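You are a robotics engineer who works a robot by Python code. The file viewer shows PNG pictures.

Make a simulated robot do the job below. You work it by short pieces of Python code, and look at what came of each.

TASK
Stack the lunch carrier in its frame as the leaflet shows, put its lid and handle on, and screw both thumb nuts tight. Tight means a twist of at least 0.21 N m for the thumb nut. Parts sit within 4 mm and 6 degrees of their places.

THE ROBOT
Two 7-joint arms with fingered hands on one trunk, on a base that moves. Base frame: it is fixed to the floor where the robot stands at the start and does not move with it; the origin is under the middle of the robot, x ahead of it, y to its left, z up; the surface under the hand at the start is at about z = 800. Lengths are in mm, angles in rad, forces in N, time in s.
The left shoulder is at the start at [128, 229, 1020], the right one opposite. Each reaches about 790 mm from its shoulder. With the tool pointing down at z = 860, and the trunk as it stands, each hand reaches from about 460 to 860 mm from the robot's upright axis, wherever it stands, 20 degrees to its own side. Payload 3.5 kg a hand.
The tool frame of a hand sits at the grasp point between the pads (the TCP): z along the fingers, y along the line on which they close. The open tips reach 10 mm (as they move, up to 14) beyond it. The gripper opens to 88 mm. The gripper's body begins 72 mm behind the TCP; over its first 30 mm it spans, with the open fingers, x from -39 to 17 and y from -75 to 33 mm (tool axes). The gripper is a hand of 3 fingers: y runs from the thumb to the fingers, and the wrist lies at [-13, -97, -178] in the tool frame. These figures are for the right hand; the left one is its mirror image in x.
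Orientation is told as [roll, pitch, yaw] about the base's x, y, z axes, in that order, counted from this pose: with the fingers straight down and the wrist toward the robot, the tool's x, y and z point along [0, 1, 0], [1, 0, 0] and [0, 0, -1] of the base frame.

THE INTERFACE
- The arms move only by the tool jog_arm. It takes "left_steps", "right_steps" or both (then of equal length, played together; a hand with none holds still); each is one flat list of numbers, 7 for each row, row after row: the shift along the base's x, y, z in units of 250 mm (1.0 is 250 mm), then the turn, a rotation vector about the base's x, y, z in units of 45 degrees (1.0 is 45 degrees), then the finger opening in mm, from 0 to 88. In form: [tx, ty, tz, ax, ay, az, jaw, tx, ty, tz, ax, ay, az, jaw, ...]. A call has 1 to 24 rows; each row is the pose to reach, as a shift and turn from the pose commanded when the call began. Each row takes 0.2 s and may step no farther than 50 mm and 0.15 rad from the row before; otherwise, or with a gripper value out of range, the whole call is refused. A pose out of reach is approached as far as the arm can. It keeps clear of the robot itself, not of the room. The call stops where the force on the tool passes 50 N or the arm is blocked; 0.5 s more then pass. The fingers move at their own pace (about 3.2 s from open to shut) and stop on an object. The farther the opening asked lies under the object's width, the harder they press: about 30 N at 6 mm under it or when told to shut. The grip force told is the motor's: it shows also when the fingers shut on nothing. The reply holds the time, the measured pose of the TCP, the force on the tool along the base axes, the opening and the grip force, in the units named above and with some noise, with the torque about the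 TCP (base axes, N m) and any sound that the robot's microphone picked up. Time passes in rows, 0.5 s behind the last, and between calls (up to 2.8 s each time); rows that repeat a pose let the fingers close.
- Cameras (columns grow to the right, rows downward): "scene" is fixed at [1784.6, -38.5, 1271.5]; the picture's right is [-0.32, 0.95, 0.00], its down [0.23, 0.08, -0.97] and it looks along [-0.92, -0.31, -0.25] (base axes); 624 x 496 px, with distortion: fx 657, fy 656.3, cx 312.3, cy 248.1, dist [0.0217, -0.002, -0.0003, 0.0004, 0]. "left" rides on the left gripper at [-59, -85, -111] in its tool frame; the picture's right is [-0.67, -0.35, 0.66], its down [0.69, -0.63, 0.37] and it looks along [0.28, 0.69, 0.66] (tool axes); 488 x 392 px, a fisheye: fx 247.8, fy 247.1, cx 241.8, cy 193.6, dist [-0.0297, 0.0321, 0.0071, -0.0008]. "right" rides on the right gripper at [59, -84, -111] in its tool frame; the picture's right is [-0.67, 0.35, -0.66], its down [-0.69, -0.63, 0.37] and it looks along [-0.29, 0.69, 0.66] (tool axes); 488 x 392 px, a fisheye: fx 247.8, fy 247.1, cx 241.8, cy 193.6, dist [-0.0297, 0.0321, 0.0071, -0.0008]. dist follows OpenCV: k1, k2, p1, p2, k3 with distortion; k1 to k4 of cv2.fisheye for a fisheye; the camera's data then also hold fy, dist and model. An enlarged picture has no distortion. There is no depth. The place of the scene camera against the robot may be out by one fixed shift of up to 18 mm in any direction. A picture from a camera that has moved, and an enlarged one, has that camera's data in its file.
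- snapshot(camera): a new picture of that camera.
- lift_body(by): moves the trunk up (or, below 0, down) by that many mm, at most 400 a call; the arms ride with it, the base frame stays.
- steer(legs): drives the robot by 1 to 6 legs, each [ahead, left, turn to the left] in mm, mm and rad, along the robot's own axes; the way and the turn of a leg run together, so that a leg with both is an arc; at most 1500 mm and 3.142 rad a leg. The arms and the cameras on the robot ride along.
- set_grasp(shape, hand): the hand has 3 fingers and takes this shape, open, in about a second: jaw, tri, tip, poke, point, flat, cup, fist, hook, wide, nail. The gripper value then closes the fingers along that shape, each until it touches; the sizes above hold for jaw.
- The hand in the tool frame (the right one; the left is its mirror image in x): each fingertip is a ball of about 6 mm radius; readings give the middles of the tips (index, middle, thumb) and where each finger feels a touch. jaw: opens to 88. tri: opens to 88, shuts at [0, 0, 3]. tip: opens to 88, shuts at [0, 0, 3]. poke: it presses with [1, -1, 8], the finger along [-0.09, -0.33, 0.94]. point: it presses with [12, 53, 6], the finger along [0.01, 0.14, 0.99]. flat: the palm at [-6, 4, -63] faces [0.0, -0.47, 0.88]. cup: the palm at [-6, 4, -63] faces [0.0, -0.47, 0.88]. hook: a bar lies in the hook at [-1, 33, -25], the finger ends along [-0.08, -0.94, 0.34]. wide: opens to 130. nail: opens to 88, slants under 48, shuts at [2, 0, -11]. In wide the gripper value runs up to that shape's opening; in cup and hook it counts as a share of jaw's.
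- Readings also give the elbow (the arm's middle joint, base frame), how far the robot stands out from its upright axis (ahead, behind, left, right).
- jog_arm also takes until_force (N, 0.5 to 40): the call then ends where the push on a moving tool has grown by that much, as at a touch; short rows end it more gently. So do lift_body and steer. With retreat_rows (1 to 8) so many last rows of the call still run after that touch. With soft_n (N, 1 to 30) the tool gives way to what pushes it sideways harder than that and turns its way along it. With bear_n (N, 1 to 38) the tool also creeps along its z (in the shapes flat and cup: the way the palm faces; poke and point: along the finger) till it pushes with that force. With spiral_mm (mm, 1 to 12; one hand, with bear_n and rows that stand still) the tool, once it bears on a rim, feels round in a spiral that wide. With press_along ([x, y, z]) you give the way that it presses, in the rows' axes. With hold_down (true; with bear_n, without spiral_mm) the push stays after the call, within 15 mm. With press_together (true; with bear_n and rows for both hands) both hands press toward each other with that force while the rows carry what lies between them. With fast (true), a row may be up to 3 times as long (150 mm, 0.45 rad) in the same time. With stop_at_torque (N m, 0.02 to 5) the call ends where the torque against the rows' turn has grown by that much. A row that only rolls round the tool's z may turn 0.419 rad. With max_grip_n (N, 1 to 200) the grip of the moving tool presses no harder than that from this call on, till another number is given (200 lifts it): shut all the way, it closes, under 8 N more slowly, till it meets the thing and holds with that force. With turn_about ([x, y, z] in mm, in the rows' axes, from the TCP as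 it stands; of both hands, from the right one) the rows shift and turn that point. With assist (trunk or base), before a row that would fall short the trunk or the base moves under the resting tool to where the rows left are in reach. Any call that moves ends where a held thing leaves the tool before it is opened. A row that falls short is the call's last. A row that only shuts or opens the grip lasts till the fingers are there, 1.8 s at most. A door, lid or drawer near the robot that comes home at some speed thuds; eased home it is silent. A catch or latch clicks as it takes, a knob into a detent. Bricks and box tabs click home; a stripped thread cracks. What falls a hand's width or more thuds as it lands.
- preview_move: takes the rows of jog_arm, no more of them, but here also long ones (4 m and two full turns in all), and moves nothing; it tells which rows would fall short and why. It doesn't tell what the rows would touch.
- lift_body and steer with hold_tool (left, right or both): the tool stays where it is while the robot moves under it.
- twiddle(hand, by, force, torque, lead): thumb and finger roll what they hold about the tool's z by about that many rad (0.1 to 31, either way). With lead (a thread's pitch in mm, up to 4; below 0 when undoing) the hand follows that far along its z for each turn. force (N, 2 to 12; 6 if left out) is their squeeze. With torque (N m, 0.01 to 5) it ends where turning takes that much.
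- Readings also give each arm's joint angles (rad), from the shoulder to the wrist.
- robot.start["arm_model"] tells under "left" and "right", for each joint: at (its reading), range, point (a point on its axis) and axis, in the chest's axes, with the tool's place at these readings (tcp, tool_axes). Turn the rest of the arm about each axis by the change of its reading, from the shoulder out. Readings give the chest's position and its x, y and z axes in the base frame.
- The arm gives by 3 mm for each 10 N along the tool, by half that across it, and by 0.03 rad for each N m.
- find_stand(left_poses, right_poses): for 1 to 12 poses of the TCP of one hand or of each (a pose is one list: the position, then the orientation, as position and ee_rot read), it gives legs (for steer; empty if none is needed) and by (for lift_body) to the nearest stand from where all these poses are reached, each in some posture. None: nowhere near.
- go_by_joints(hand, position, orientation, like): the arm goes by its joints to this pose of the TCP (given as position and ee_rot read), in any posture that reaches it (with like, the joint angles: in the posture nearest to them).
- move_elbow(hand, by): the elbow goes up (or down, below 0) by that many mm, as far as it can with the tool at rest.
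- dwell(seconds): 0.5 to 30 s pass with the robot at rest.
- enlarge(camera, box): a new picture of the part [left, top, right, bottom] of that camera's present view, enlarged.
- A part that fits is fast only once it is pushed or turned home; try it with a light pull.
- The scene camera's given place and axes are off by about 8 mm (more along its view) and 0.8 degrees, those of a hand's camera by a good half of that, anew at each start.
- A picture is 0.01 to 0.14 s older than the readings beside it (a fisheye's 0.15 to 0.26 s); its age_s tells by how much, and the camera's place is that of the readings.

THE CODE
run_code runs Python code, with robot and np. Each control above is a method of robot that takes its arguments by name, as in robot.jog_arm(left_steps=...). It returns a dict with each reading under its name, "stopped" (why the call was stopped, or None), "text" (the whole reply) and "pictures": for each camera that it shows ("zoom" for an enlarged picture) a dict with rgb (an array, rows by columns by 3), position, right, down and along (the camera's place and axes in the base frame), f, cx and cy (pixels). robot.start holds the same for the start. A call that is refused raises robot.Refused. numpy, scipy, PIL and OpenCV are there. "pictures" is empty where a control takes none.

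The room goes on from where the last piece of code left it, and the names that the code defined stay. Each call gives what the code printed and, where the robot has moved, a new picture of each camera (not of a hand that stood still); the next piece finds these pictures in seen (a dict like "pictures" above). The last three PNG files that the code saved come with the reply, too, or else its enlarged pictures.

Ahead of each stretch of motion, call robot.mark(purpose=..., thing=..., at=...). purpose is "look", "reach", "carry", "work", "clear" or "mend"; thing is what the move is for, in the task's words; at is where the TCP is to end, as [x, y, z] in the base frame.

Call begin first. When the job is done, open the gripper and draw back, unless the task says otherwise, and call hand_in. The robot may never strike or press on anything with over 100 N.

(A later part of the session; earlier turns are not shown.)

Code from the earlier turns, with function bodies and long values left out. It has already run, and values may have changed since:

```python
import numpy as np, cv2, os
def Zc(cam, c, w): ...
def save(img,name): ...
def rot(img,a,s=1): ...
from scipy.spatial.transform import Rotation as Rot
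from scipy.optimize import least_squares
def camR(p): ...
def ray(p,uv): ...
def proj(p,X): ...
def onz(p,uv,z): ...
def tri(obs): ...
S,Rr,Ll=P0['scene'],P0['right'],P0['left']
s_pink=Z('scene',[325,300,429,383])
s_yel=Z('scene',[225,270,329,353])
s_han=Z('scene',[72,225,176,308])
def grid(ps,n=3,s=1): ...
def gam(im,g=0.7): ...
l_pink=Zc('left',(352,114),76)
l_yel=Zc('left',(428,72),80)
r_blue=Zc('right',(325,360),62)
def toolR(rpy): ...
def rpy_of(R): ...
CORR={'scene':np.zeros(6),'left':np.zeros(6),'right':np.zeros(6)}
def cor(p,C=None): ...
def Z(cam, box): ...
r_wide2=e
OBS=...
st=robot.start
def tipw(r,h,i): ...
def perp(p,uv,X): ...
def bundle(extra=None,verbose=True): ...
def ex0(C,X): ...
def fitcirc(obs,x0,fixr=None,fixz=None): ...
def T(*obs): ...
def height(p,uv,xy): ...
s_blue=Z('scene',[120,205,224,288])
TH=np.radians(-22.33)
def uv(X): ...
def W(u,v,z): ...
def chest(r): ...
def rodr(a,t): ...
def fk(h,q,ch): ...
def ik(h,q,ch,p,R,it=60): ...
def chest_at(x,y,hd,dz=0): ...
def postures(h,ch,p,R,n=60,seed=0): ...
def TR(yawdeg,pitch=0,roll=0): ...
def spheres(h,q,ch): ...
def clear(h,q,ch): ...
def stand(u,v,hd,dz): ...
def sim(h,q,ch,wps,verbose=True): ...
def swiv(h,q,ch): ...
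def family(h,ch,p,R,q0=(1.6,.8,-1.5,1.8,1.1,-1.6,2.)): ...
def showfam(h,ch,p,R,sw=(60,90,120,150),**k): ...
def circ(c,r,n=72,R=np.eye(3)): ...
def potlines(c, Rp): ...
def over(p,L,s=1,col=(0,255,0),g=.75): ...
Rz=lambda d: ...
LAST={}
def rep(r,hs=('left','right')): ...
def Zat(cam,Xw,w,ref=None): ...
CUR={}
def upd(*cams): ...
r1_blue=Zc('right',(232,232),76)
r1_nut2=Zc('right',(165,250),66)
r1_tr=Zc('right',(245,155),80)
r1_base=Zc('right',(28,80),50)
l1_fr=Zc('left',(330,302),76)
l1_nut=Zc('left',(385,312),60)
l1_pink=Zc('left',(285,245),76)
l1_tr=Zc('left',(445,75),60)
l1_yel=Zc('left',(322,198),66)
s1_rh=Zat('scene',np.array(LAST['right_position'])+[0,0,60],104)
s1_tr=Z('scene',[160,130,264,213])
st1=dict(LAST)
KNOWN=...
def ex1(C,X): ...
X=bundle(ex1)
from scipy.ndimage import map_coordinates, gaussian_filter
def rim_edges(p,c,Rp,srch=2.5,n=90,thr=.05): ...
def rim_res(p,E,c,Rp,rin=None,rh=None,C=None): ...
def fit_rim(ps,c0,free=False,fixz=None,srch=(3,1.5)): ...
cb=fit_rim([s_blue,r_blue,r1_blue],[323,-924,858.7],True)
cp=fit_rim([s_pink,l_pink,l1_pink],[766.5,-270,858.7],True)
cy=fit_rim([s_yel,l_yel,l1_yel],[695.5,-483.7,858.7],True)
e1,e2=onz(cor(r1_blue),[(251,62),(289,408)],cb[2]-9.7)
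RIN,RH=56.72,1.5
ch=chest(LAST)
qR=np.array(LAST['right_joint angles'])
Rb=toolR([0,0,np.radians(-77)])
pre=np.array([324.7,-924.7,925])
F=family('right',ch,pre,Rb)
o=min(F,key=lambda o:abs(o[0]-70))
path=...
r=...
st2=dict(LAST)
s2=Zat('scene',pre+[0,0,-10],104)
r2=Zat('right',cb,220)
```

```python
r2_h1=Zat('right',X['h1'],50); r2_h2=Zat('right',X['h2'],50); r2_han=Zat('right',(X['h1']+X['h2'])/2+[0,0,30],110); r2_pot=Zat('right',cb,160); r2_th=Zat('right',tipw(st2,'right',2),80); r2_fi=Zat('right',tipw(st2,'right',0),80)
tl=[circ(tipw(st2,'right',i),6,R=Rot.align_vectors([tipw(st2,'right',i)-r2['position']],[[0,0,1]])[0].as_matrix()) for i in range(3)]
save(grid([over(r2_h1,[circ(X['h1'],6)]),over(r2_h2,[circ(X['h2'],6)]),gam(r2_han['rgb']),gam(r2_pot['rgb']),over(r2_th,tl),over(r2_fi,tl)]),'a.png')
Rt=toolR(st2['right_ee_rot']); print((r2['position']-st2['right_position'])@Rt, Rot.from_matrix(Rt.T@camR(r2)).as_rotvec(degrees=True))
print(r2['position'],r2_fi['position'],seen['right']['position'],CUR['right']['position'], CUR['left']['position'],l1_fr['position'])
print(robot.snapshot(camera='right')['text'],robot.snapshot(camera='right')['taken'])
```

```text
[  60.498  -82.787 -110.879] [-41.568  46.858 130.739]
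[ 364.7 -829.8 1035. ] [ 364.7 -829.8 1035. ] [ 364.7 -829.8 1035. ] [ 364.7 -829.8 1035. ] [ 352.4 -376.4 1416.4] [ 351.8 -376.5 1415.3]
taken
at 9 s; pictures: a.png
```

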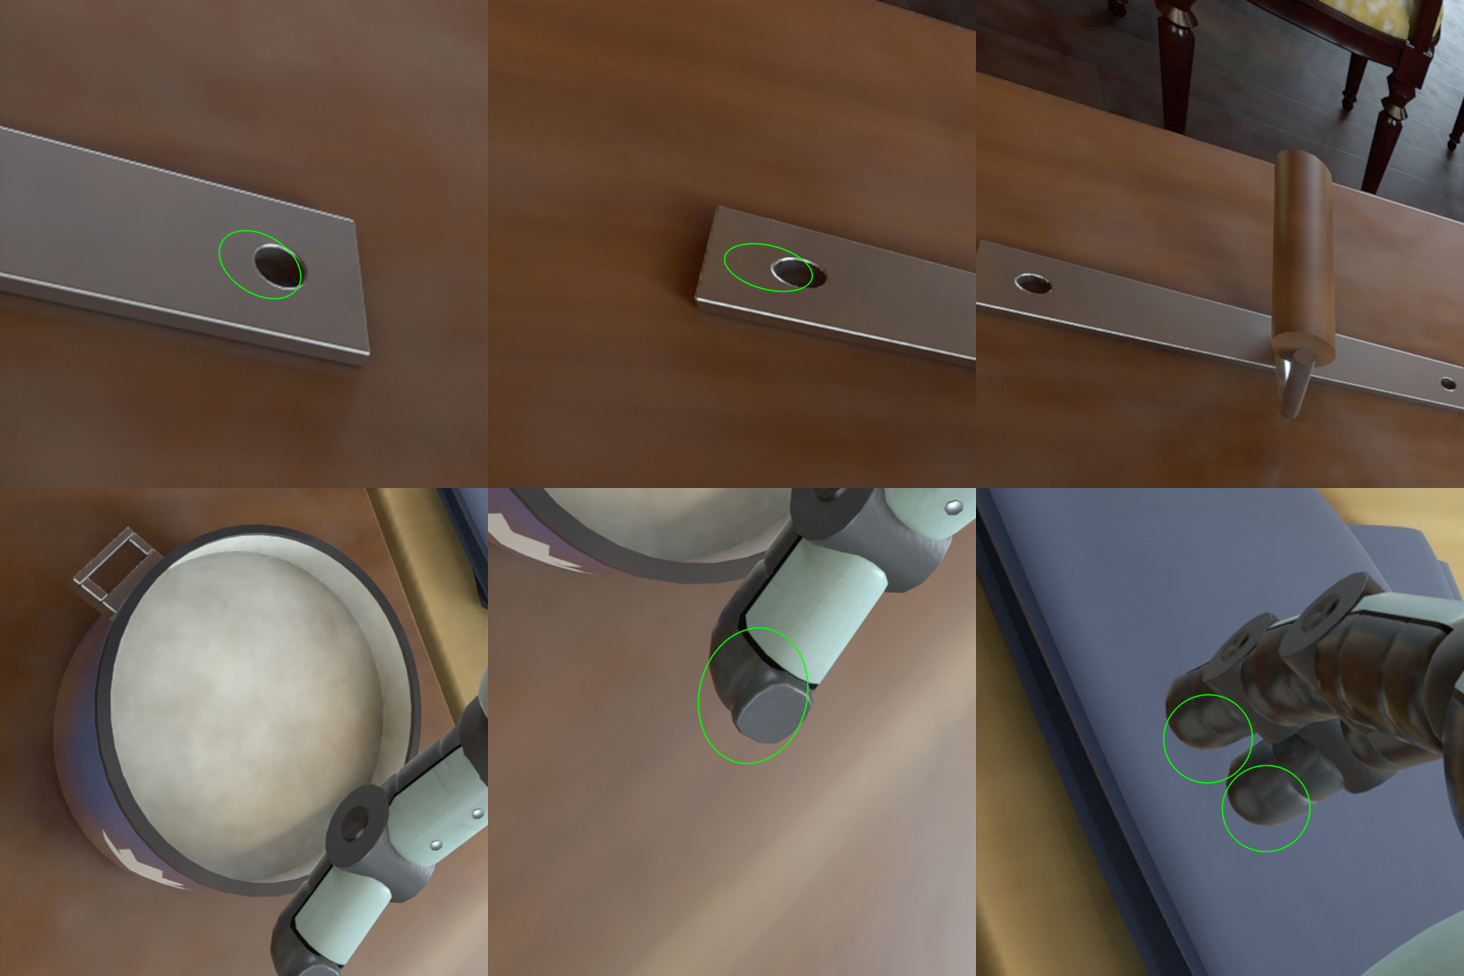

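```python
def vkey(p): return (p['cam'],)+tuple(np.round(p['position'],1))
_cc={}
def cor(p,C=None):
    C=C or CORR; c=C[p['cam']]+C.get(vkey(p),0)
    if '_R' not in p: p['_R']=camR(p)
    R=p['_R']; q=dict(p); q['position']=np.array(p['position'])+R@c[:3]
    a=np.radians(c[3:]); t=np.linalg.norm(a); R2=R@rodr(a/t,t) if t>0 else R
    q['right'],q['down'],q['along']=R2.T; q['_R']=R2
    return q
def camR(p):
    if '_R' in p: return p['_R']
    R=np.array([p['right'],p['down'],p['along']],float).T
    u,s,vt=np.linalg.svd(R); return u@vt
RIMS={}
def addrim(n,c,ps):
    X[n]=np.array(c); RIMS.setdefault(n,[])
    for p in ps:
        c1=fit_rim([p],c,fixz=c[2],srch=(3.5,1.5)); E=rim_edges(p,c1,np.eye(3),1.2); E=E[np.abs(rim_res(p,E,c1,np.eye(3)))<1.0]; RIMS[n].append((p,E))
def bundle(extra=None,verbose=True):
    names=list(OBS)+list(RIMS); X0=[tri([(cor(p),uv_) for p,uv_ in OBS[n]])[0] for n in OBS]+[X[n] for n in RIMS]
    views=sorted({vkey(p) for D in (OBS,RIMS) for n in D for p,_ in D[n] if p['cam']!='scene'}|{vkey(k[0]) for k in KNOWN if k[0]['cam']!='scene'})
    cams=['scene','left','right']+views; nc=6*len(cams)
    def unpack(x): return {c:x[6*i:6*i+6] for i,c in enumerate(cams)},{n:x[nc+3*i:nc+3+3*i] for i,n in enumerate(names)}
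    def f(x):
        C,Xx=unpack(x); r=[]
        for n in OBS:
            for p,q in OBS[n]: r+=list(perp(cor(p,C),q,Xx[n])/(1.2 if n in('c1','c2','TL','BL','TR') else 0.35))
        for n in RIMS:
            for p,E in RIMS[n]: r+=list(rim_res(p,E,Xx[n],np.eye(3),C=C)/1.5)
        for p,q,Xk,s in KNOWN: r+=list(perp(cor(p,C),q,Xk)/s)
        r+=list(C['scene']/[10,10,14,.6,.6,.6])+list(C['left']/[3,3,5,.4,.4,.4])+list(C['right']/[3,3,5,.4,.4,.4])
        for v in views: r+=list(C[v]/[.5,.5,.5,.05,.05,.05])
        if extra: r+=list(extra(C,Xx))
        return np.array(r)
    s=least_squares(f,np.concatenate([CORR.get(c,np.zeros(6)) for c in cams]+X0),loss='soft_l1',f_scale=2,max_nfev=12)
    C,Xx=unpack(s.x); CORR.update(C); X.update(Xx)
    if verbose:
        print(s.cost)
        for c in C: print(c if isinstance(c,str) else c[0]+' view',C[c])
        for n in OBS: print(n,uv(X[n]),[round(float(np.linalg.norm(perp(cor(p),q,X[n]))),1) for p,q in OBS[n]])
        for n in RIMS: print(n,uv(X[n]),[round(float(np.median(np.abs(rim_res(p,E,X[n],np.eye(3))))),2) for p,E in RIMS[n]])
        print([np.round(perp(cor(p),q,Xk),1).tolist() for p,q,Xk,s in KNOWN])
addrim('blue',cb,[r1_blue,r2_pot]); addrim('pink',cp,[s_pink,l_pink,l1_pink]); addrim('yellow',cy,[s_yel,l_yel,l1_yel])
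OBS['h1']+=[(r2_h1,(280,266))]; OBS['h2']+=[(r2_h2,(311,272))]
KNOWN+=[(r2_th,(272,196),tipw(st2,'right',2),1.5),(r2_fi,(232,218),tipw(st2,'right',0),1.5),(r2_fi,(293,296),tipw(st2,'right',1),1.5),(s2,(473,201),tipw(st2,'right',2),1.5)]
def ex2(C,X): return ex1(C,X)+[(X['blue'][2]-X['pink'][2])/.3,(X['yellow'][2]-X['pink'][2])/.3]+list(perp(cor(s_blue,C),(313.5,181),X['blue'])/.6)
bundle(ex2)
q=onz(cor(r2_pot),[(88,88),(131,49),(146,68),(106,107)],X['blue'][2]-9.7); print(q,[np.linalg.norm(q[i]-q[(i+1)%4]) for i in range(4)]); m=q.mean(0)-X['blue']; print(np.linalg.norm(m[:2]),np.degrees(np.arctan2(m[1],m[0])))
for dz in (15,18,21,24): print(dz,np.hypot(*(onz(cor(r2_pot),[(230,63),(330,105),(383,215)],X['blue'][2]-dz)-X['blue'])[:,:2].T),np.hypot(*(onz(cor(s_pink),[(310,153),(200,161)],X['pink'][2]-dz)-X['pink'])[:,:2].T))
```

```text
[ 324.981 -925.026  859.282   56.72     1.5  ] [ 652.066 -732.186  859.282] [90] [0.35]
[ 323.479 -928.118  859.282   56.72     1.5  ] [ 651.851 -735.617  859.282] [83] [0.27]
[ 766.647 -271.338  857.764   56.72     1.5  ] [812.249  40.289 857.764] [87] [0.15]
[ 767.773 -270.835  857.764   56.72     1.5  ] [813.099  41.182 857.764] [84] [0.06]
[ 766.993 -270.39   857.764   56.72     1.5  ] [812.209  41.298 857.764] [82] [0.06]
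[ 696.123 -483.503  858.121   56.72     1.5  ] [ 827.623 -182.76   858.121] [88] [0.16]
[ 696.968 -483.729  858.121   56.72     1.5  ] [ 828.491 -182.648  858.121] [73] [0.08]
[ 696.41  -483.157  858.121   56.72     1.5  ] [ 827.758 -182.331  858.121] [75] [0.06]
32.49981997336379
scene [-6.219 -1.555 -6.593 -0.583  0.169 -0.644]
left [ 1.155 -2.64  -3.884  0.193  0.504 -0.479]
right [-1.051 -1.79  -8.159  0.117 -0.265  0.504]
left view [ 0.003 -0.159 -0.197  0.012  0.011 -0.006]
left view [ 0.029  0.09   0.159 -0.009 -0.005 -0.001]
right view [ 0.048  0.297 -0.004 -0.027  0.038  0.006]
right view [-0.054 -0.541 -0.012  0.03  -0.041  0.006]
right view [-0.022  0.145 -0.047 -0.001 -0.001 -0.005]
A [ 593.511 -102.511 1013.775] [0.2, 0.2, 0.2, 0.3]
B [ 593.7     33.852 1013.99 ] [0.3, 0.1, 0.5]
nut1 [ 474.27  -103.756  818.354] [0.1, 0.1, 0.3, 0.3]
c1 [396.501 233.823 799.211] [0.6, 0.6, 0.3]
c2 [940.727 232.981 800.119] [0.7, 0.1, 0.8]
TL [ 662.223 -149.595 1066.161] [0.7, 0.6, 0.7, 0.3, 0.8]
LB [ 704.711 -147.945  803.285] [0.1, 0.1]
tabB1 [582.992  37.449 803.526] [0.2, 0.1, 0.2, 0.0]
tabB2 [605.89   37.11  804.598] [0.3, 0.3]
tabA2 [ 605.739 -105.814  804.744] [0.1, 0.2, 0.1]
tabA1 [ 582.881 -105.936  803.01 ] [0.6, 0.3, 0.3]
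BL [ 512.26  -154.622  806.578] [0.5, 0.4, 0.4, 0.5]
TR [ 676.539 -568.227 1066.172] [0.9, 0.5, 0.4]
BR [ 527.438 -573.978  806.656] [0.2, 0.2]
nut2 [ 495.564 -661.086  818.309] [0.2, 0.2]
h2 [ 844.631 -616.531  805.227] [0.2, 0.5, 0.1, 0.3]
h1 [ 818.831 -750.526  804.922] [0.1, 0.2, 0.2]
blue [ 649.857 -734.589  858.654] [0.22, 0.14]
pink [811.371  39.653 858.547] [0.11, 0.1, 0.07]
yellow [ 826.737 -183.88   858.463] [0.11, 0.1, 0.09]
[[0.0, -0.1, -0.0], [-0.1, 0.6, 0.9], [0.1, 0.3, -1.1], [0.5, 0.5, -0.1], [0.8, 0.4, 0.4], [-0.2, 0.2, 1.4], [0.0, -0.3, 1.8], [-0.5, 1.0, 2.0], [1.3, -1.1, -0.4], [-1.8, 1.0, -1.3], [-0.6, 0.8, -1.1], [-0.3, 0.3, 0.6]]
[[ 390.364 -902.374  848.954]
 [ 394.103 -921.152  848.954]
 [ 386.203 -921.101  848.954]
 [ 382.495 -902.951  848.954]] [np.float64(19.147487068848122), np.float64(7.899842525824403), np.float64(18.524794842029134), np.float64(7.88967047005136)]
67.83762637587517 12.354796426925732
15 [55.465 51.731 53.411] [45.536 47.19 ]
18 [56.412 53.903 55.828] [53.174 53.128]
21 [57.409 56.092 58.251] [60.811 59.436]
24 [58.454 58.297 60.68 ] [68.449 66.009]
at 9 s; pictures: none, as the robot has not moved
```

```python
CMD={'right':[pre.copy(),Rb.copy(),130.],'left':[np.array(LAST['left_position']),toolR(LAST['left_ee_rot']),88.]}
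def sync(h): CMD[h][0]=np.array(LAST[h+'_position']); CMD[h][1]=toolR(LAST[h+'_ee_rot'])
def smoothpath(pts,it=3):
    P=np.array(pts,float)
    for _ in range(it if len(P)>2 else 0):
        Q=[P[0]]
        for i in range(1,len(P)-1):
            for j in (i-1,i+1):
                d=P[j]-P[i]; L=np.linalg.norm(d); Q.append(P[i]+d*min(.28,60/max(L,1e-6)))
        P=np.array(Q+[P[-1]])
    return P
def plan(h,pts=None,R=None,gap=None,n=8,rspan=(0,1),gspan=(0,1),ease=True,hold=0):
    p0,R0_,g0=CMD[h]; pts=[p0] if pts is None else np.array(pts,float).reshape(-1,3); R=R0_ if R is None else R; gap=g0 if gap is None else gap
    P=smoothpath([p0]+list(pts)); L=np.r_[0,np.cumsum(np.linalg.norm(np.diff(P,axis=0),axis=1))]
    t=np.arange(1,n+1)/n
    if ease and n>3:
        w=np.minimum(1,np.minimum(np.arange(n)+.7,n-np.arange(n)-.3)/max(1,n*.25)); s=np.cumsum(w)/w.sum()
    else: s=t
    rv=Rot.from_matrix(R@R0_.T).as_rotvec(); rows=[]
    for si in s:
        p=np.array([np.interp(si*L[-1],L,P[:,k]) for k in range(3)]) if L[-1]>1e-6 else p0
        a=np.clip((si-rspan[0])/(rspan[1]-rspan[0]),0,1); b=np.clip((si-gspan[0])/(gspan[1]-gspan[0]),0,1)
        rows.append(np.r_[(p-p0)/250,rv*a/(np.pi/4),g0+(gap-g0)*b])
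    rows+=[rows[-1]]*hold
    return dict(h=h,rows=np.array(rows),end=[P[-1].copy(),R.copy(),float(gap)])
def check(pl,verbose=True):
    h=pl['h']; q=np.array(LAST[h+'_joint angles']); ch=chest(LAST); cl=[];em=0
    for row in pl['rows']:
        q,e=ik(h,q,ch,CMD[h][0]+row[:3]*250,Rot.from_rotvec(row[3:6]*np.pi/4).as_matrix()@CMD[h][1]); cl.append(clear(h,q,ch)); em=max(em,e)
    d=np.diff(np.vstack([np.zeros(7),pl['rows']]),axis=0)
    print(h,'step',round(np.linalg.norm(d[:,:3],axis=1).max()*250,1),round(np.linalg.norm(d[:,3:6],axis=1).max()*np.pi/4,3),'clear',np.min(cl,0),'err %.3f'%em,q.round(2),'|',robot.preview_move(**{h+'_steps':pl['rows'].ravel().tolist()})['text'].split('\n')[0])
def go(*pls,show=None,**kw):
    r=robot.jog_arm(**{p['h']+'_steps':p['rows'].ravel().tolist() for p in pls},**kw)
    rep(r,show or [p['h'] for p in pls])
    for p in pls:
        CMD[p['h']]=list(p['end'])
        if r['stopped']: sync(p['h'])
    return r
def tips(h,p,r=None):
    r=r or LAST; return [circ(tipw(r,h,i),6,R=Rot.align_vectors([tipw(r,h,i)-p['position']],[[0,0,1]])[0].as_matrix()) for i in range(3)]
cb=X['blue'].copy(); Rb=toolR([0,0,np.radians(12.4-90)])
r=go(plan('right',[cb[0],cb[1],880],Rb,118,n=5,gspan=(0,.2)))
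print(r['right_fingertips'])
upd(); s3=Zat('scene',cb+[0,0,40],104); st3=dict(LAST)
save(over(s3,tips('right',s3),2),'a.png')
```

```text
t 10.7 stopped None base [42.6, -130.2, -0.399] chest [51.7, -133.9, 1164.2]
right uvz [ 648.4 -735.   879.2] rpy [  0.06   0.17 -55.19] F [0.1 0.5 0.3] T [-0.01  0.03  0.  ] gap 117.2 0.1 q [ 0.77  1.11 -0.43  0.94  1.06 -1.31  1.27] elb [ 306. -585. 1077.] clr (30, 473)
{"right joints allow a turn about the tool's z of": [0.698, -1.047]}
[[5.2, 62.4, -7.5], [-9.0, 64.1, -6.3], [0.4, -64.2, -5.9]]
at 11 s; pictures: scene, right, a.png
```

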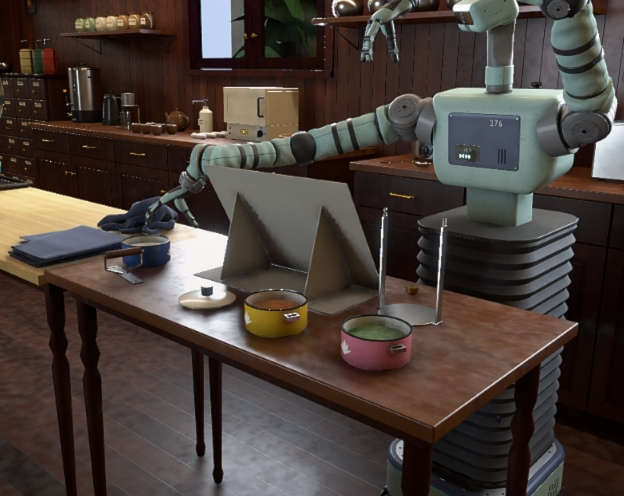

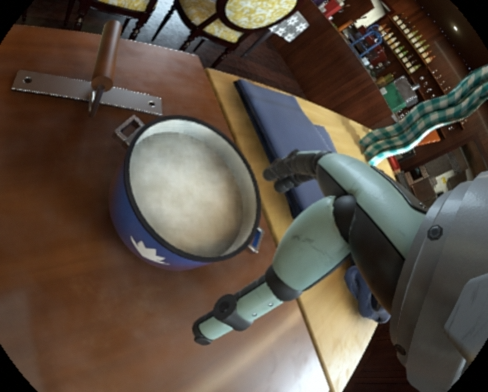

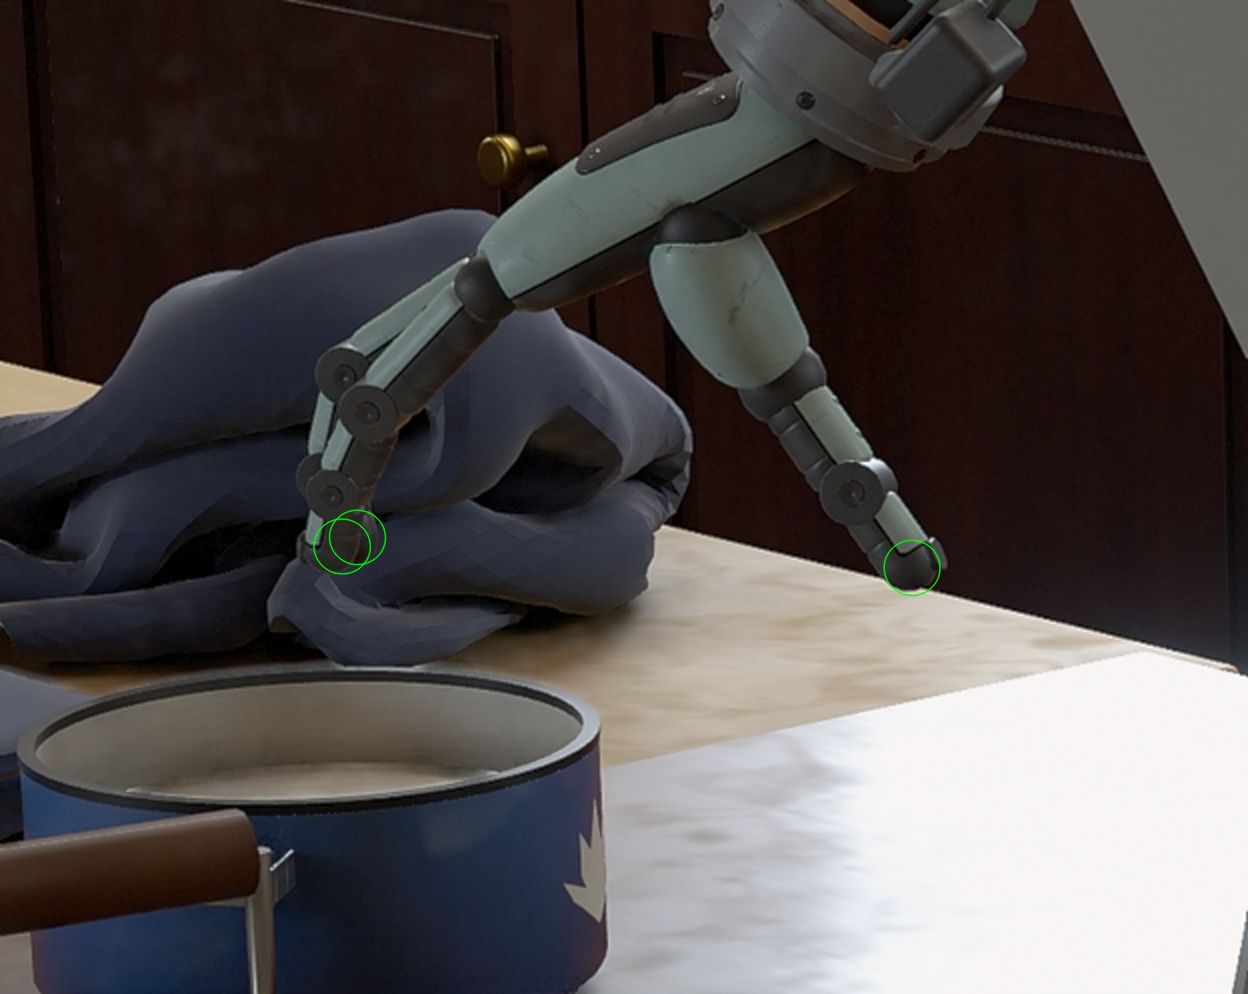

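```python
print(r['text'])
c0=onz(cor(CUR['right']),(190,188),858.6); print(c0,uv(c0))
r3_pot=Zc('right',(192,190),176); s3_pot=Zat('scene',c0,104)
c1=fit_rim([r3_pot],c0,fixz=858.6,srch=(8,4,1.5))
c2=fit_rim([r3_pot],c1)
allp=potlines(X['pink'],Rz(42.7))+potlines(X['yellow'],Rz(47.5))+[circ(X[k],4) for k in ('A','B','nut1','nut2','h1','h2','TL','TR')]
save(grid([over(r3_pot,potlines(c1,Rz(20))[:3],1.5),over(s3_pot,potlines(c1,Rz(20))[:3]+allp)],2),'a.png')
save(over(Z('scene',[60,140,480,400]),allp,2),'b.png')
```

```text
time_s: 10.7
left_position: [453.3, -354.3, 1304.1]
left_ee_rot: [0.002, 0.0, -0.398]
left_ft_force: [-0.3, 0.2, 0.3]
left_ft_torque: [0.0, 0.02, 0.0]
left_finger_gap: 87.9
left_grasp_force: 0.0
left_shape: jaw
left_fingertips: [[-5.3, 49.0, 2.5], [9.0, 49.8, 3.0], [0.1, -49.7, 1.0]]
left_joint angles: [2.534, 0.628, -1.559, 1.342, 2.388, -1.799, 1.798]
left_elbow: [369.0, -18.2, 1424.2]
right_position: [320.5, -926.2, 879.2]
right_ee_rot: [0.001, 0.003, -1.353]
right_ft_force: [0.3, 0.4, 0.3]
right_ft_torque: [0.0, 0.03, 0.0]
right_finger_gap: 117.2
right_grasp_force: 0.1
right_shape: wide
right_fingertips: [[5.2, 62.4, -7.5], [-9.0, 64.1, -6.3], [0.4, -64.2, -5.9]]
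right_joint angles: [0.77, 1.112, -0.426, 0.944, 1.063, -1.314, 1.269]
right_elbow: [60.9, -657.9, 1077.4]
right joints allow a turn about the tool's z of: [0.698, -1.047]
trunk travel left (down, up): [-241.0, 213.0]
robot x, y, heading: [42.6, -130.2, -0.399]
stands out: [616.0, 261.0, 298.0, 701.0]
chest position: [51.7, -133.9, 1164.2]
chest axes: [[0.9147, -0.3846, -0.124], [0.3878, 0.9218, 0.0019], [0.1136, -0.0499, 0.9923]]
[ 369.669 -938.387  858.6  ] [ 698.479 -727.566  858.6  ]
[ 368.562 -951.69   858.6     56.72     1.5  ] [ 702.51  -740.292  858.6  ] [90] [0.28]
[ 368.289 -950.83   859.734   56.72     1.5  ] [ 701.93  -739.601  859.734] [90] [0.15]
at 11 s; pictures: a.png, b.png
```

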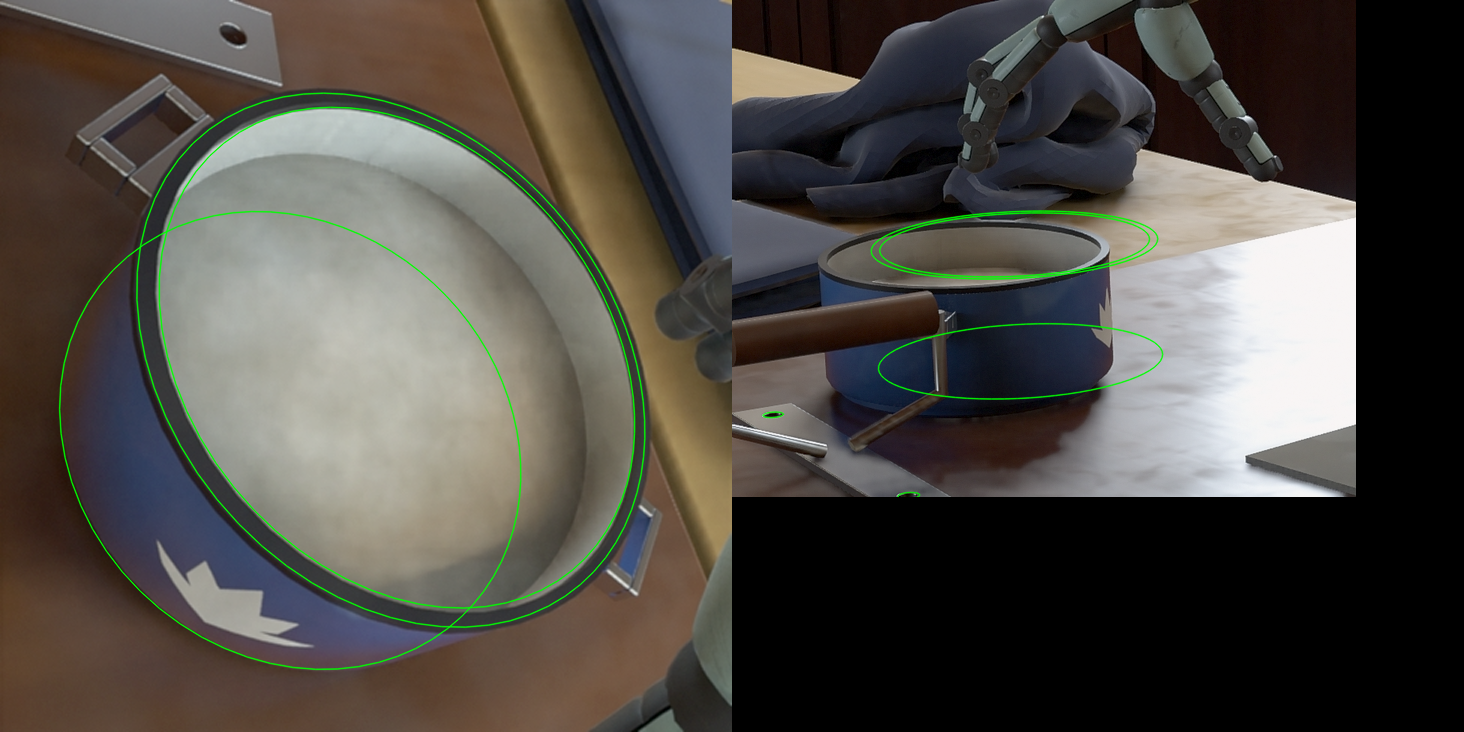

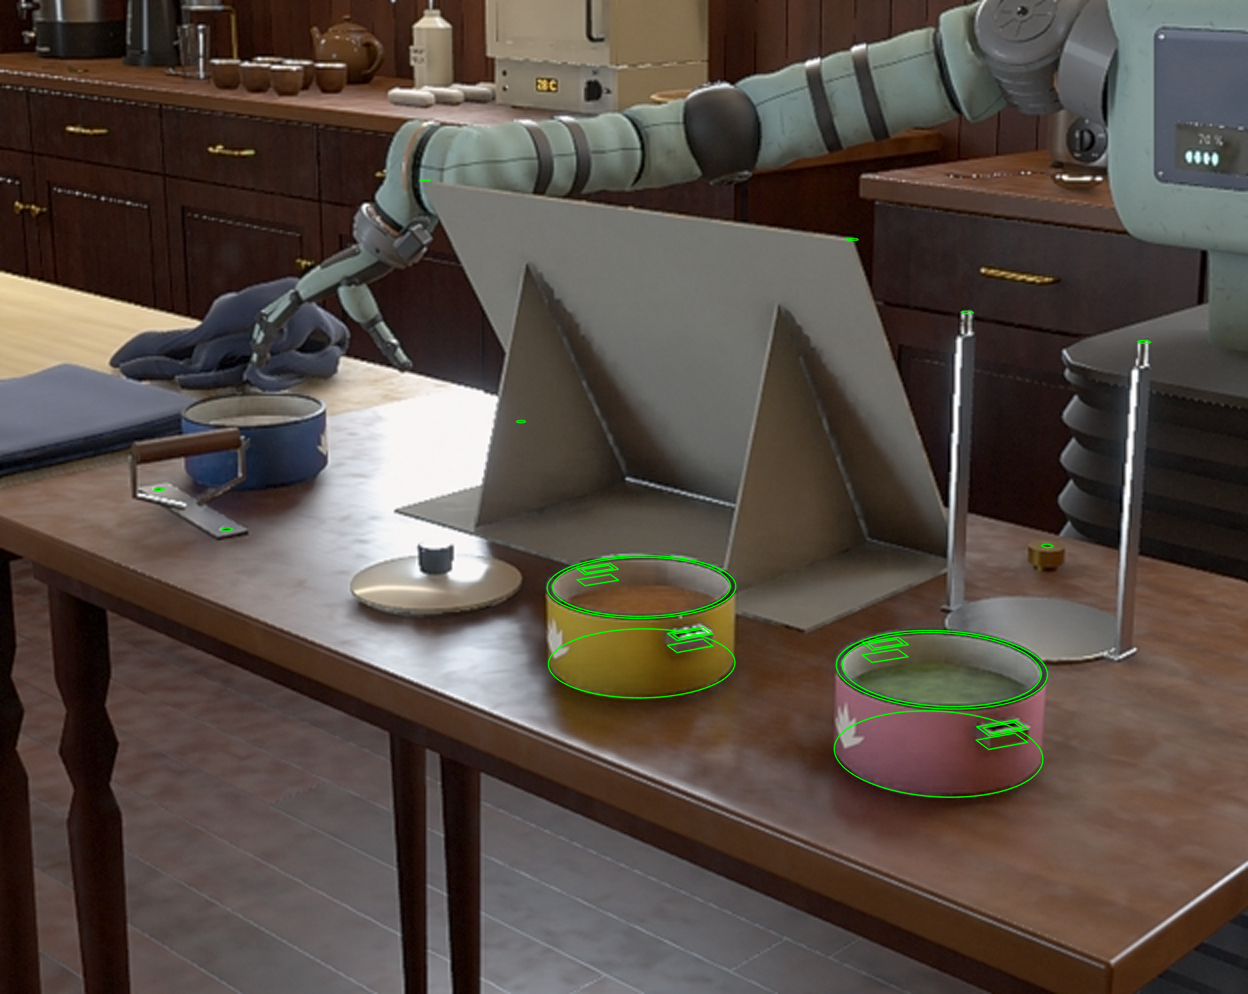

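```python
r=rep(robot.dwell(seconds=1.0),['right']); upd()
r4_pot=Zc('right',(192,175),160); s4_pot=Zc('scene',(142,250),104)
save(grid([gam(r4_pot['rgb']),gam(s4_pot['rgb'])],2),'a.png')
```

```text
t 11.8 stopped None base [42.6, -130.2, -0.399] chest [51.7, -133.8, 1164.2]
right uvz [ 648.3 -735.1  879.4] rpy [  0.06   0.17 -55.19] F [-0.5 -0.2 -0.9] T [-0.    0.01  0.  ] gap 118.8 0.1 q [ 0.77  1.11 -0.43  0.94  1.06 -1.31  1.27] elb [ 306. -585. 1077.] clr (31, 473)
{'left_mean force': [0.16, 0.08, -0.11], 'right_mean force': [0.21, 0.29, -0.07]}
at 12 s; pictures: scene, a.png
```

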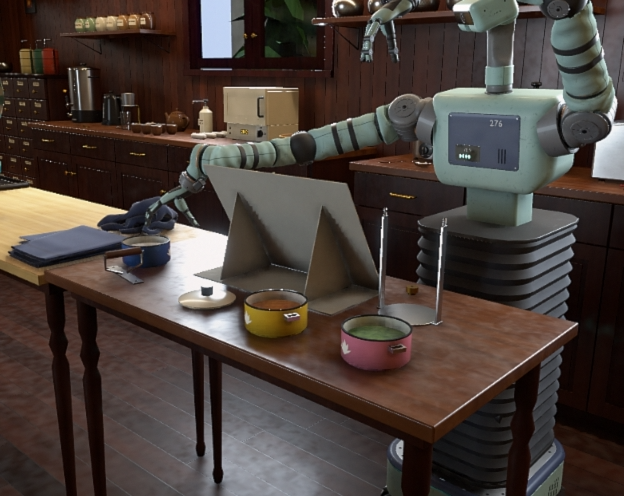

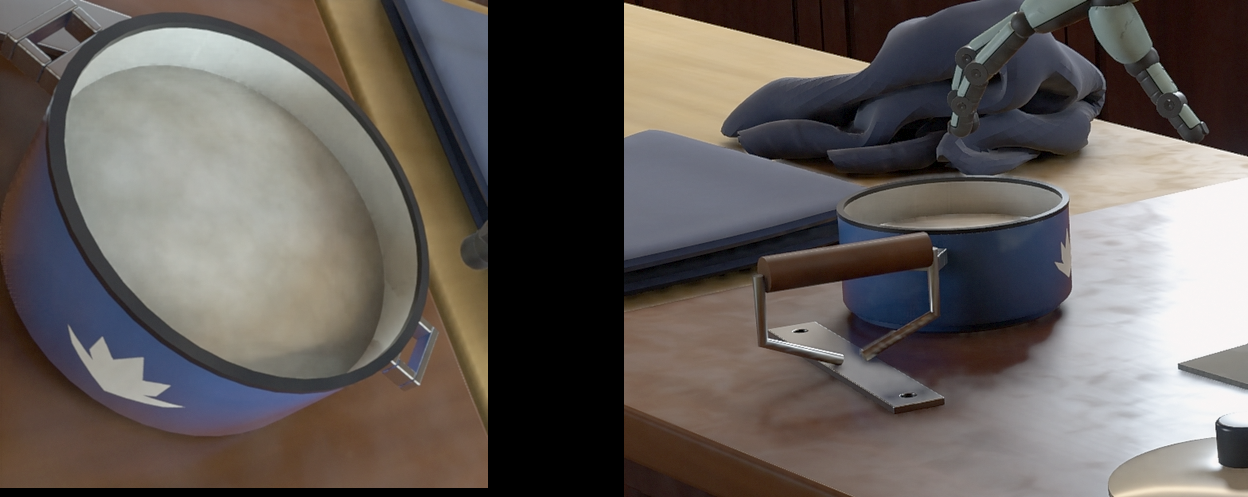

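```python
c0=T((r4_pot,(240,200)),(s4_pot,(330,205)))[0]; c0[2]=858.6; print(uv(c0))
c1=fit_rim([r4_pot],c0,fixz=858.6,srch=(8,4,1.5)); fit_rim([r4_pot],c1)
e1,e2=onz(cor(r4_pot),[(58,36),(417,352)],858.6-9.7); print(np.linalg.norm(e1-e2),uv((e1+e2)/2)); ab=np.degrees(np.arctan2(*(e1-e2)[[1,0]])); print(ab)
save(grid([over(r4_pot,potlines(c1,Rz(ab)),1.5),over(s4_pot,potlines(c1,Rz(ab))+allp)],2),'a.png')
cb=c1.copy(); Rb=toolR([0,0,np.radians(ab-90)])
def legto(u,v,hd):
    x,y,h=LAST['robot x, y, heading']; dh=TH+np.radians(hd)-h; d=W(u,v,0)-[x,y,0]
    w=Rz(-np.degrees(h+dh/2))@d/np.sinc(dh/2/np.pi); return [float(w[0]),float(w[1]),float(dh)]
def chest_to(u,v,hd,dz=0):
    x,y,h=LAST['robot x, y, heading']; R=Rz(np.degrees(TH-h)+hd); c,Rc=chest(LAST); return R@(c-[x,y,0])+W(u,v,dz),R@Rc
ch=chest_to(105,-180,6); print(legto(105,-180,6))
for h in ('left','right'): print(uv(fk(h,LAST[h+'_joint angles'],ch)[0]),clear(h,LAST[h+'_joint angles'],ch))
q=sim('right',np.array(LAST['right_joint angles']),ch,[(cb+[0,0,-8],Rb),(cb+[0,0,280],Rb),(W(594,-34,1110),TR(0)),(W(594,-34,855),TR(0))])
```

```text
[ 729.462 -734.493  858.6  ]
[ 391.427 -963.813  858.6     56.72     1.5  ] [ 728.266 -742.819  858.6  ] [90] [0.18]
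[ 391.321 -963.214  859.266   56.72     1.5  ] [ 727.94  -742.305  859.266] [90] [0.16]
139.0302032211302 [ 726.712 -742.219  848.9  ]
16.559315373519194
[12.500862119457235, -76.47353772707723, 0.11398773314932609]
[ 568.906 -177.668 1304.792] (237, 302)
[ 731.123 -743.448  883.204] (47, 476)
right [ 728. -743.  851.] q [ 0.76  1.07 -0.45  0.89  1.   -1.26  1.31] elb [ 377. -625. 1063.] clear [ 42 474] err 0.000
right [ 728. -743. 1139.] q [ 1.25  1.25 -0.36  0.9   1.29 -1.94  1.3 ] elb [ 406. -623. 1188.] clear [ 43 474] err 0.000
right [ 594.  -34. 1110.] q [ 1.7   0.23 -0.89  1.45  1.77 -2.46  2.34] elb [ 486. -314. 1184.] clear [ 49 116] err 0.000
right [594. -34. 855.] q [ 1.25  0.14 -1.18  1.38  1.05 -1.9   2.12] elb [ 457. -331. 1037.] clear [73 32] err 0.000
at 12 s; pictures: a.png
```

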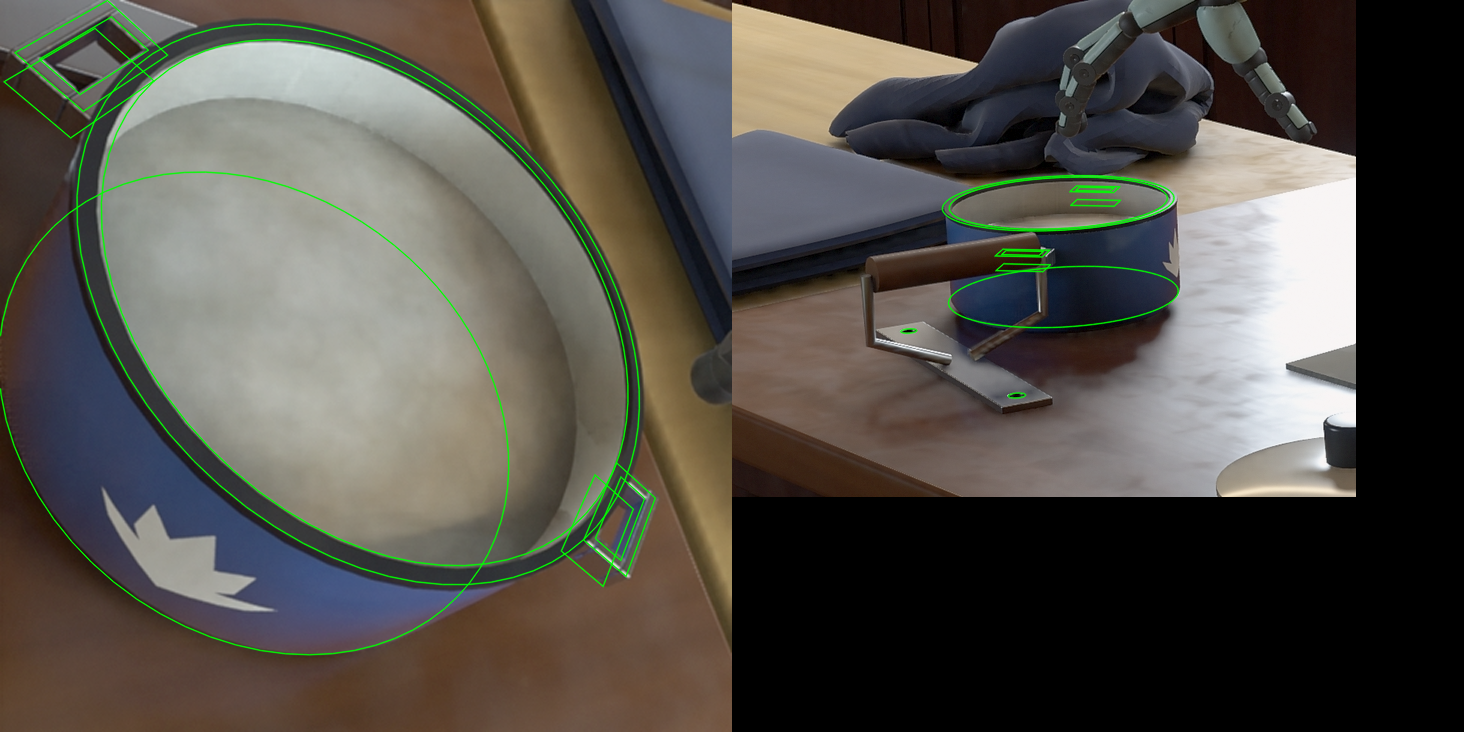

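```python
robot.mark(purpose='reach',thing='blue pot at its new place',at=[float(cb[0]),float(cb[1]),850])
r=rep(robot.steer(legs=[legto(103,-180,6)])); assert r['stopped'] is None
sync('left'); sync('right')
r=go(plan('right',[cb[0],cb[1],874],Rb,76,n=3,gspan=(0,.1),hold=5)); print(r['right_fingertips'])
upd(); s5=Zat('scene',cb+[0,0,35],104); r5=Zat('right',cb,230); st5=dict(LAST)
c1=fit_rim([r5],cb,fixz=858.6,srch=(5,3,1.5))
save(over(s5,tips('right',s5),2),'a.png'); save(over(r5,potlines(c1,Rz(ab))+tips('right',r5),2),'b.png')
```

```text
t 13.4 stopped None base [30.8, -202.3, -0.285] chest [37.4, -208.5, 1163.9]
left uvz [ 571.5 -178.2 1303.7] rpy [0.11 0.06 6.12] F [-0.5  0.5 -0.3] T [-0.    0.01  0.03] gap 87.9 0.0 q [ 2.53  0.63 -1.56  1.35  2.39 -1.8   1.8 ] elb [ 336.   76. 1423.] clr (236, 301)
right uvz [ 733.  -742.3  877.1] rpy [  0.11   0.29 -48.66] F [ 0.2 -0.1  0.4] T [0.   0.02 0.  ] gap 118.8 0.1 q [ 0.77  1.11 -0.43  0.95  1.06 -1.32  1.27] elb [ 373. -629. 1076.] clr (46, 477)
t 15.1 stopped None base [30.8, -201.9, -0.283] chest [36.7, -205.4, 1165.2]
right uvz [ 726.5 -740.1  877.2] rpy [ -0.06  -0.11 -50.89] F [-0.7  1.5 -0.5] T [0.01 0.   0.05] gap 77.7 0.0 q [ 0.74  1.12 -0.42  0.98  1.05 -1.34  1.34] elb [ 367. -631. 1074.] clr (41, 478)
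{'left_mean force': [-0.14, -0.11, 0.07], 'right_mean force': [-0.1, 0.04, 0.15], "right joints allow a turn about the tool's z of": [0.698, -1.047]}
[[4.3, 44.2, 4.3], [-9.2, 44.0, 2.8], [-0.2, -44.5, 3.0]]
[ 391.139 -961.925  858.6     56.72     1.5  ] [ 727.282 -741.182  858.6  ] [75] [0.15]
at 15 s; pictures: scene, right, left, a.png, b.png
```

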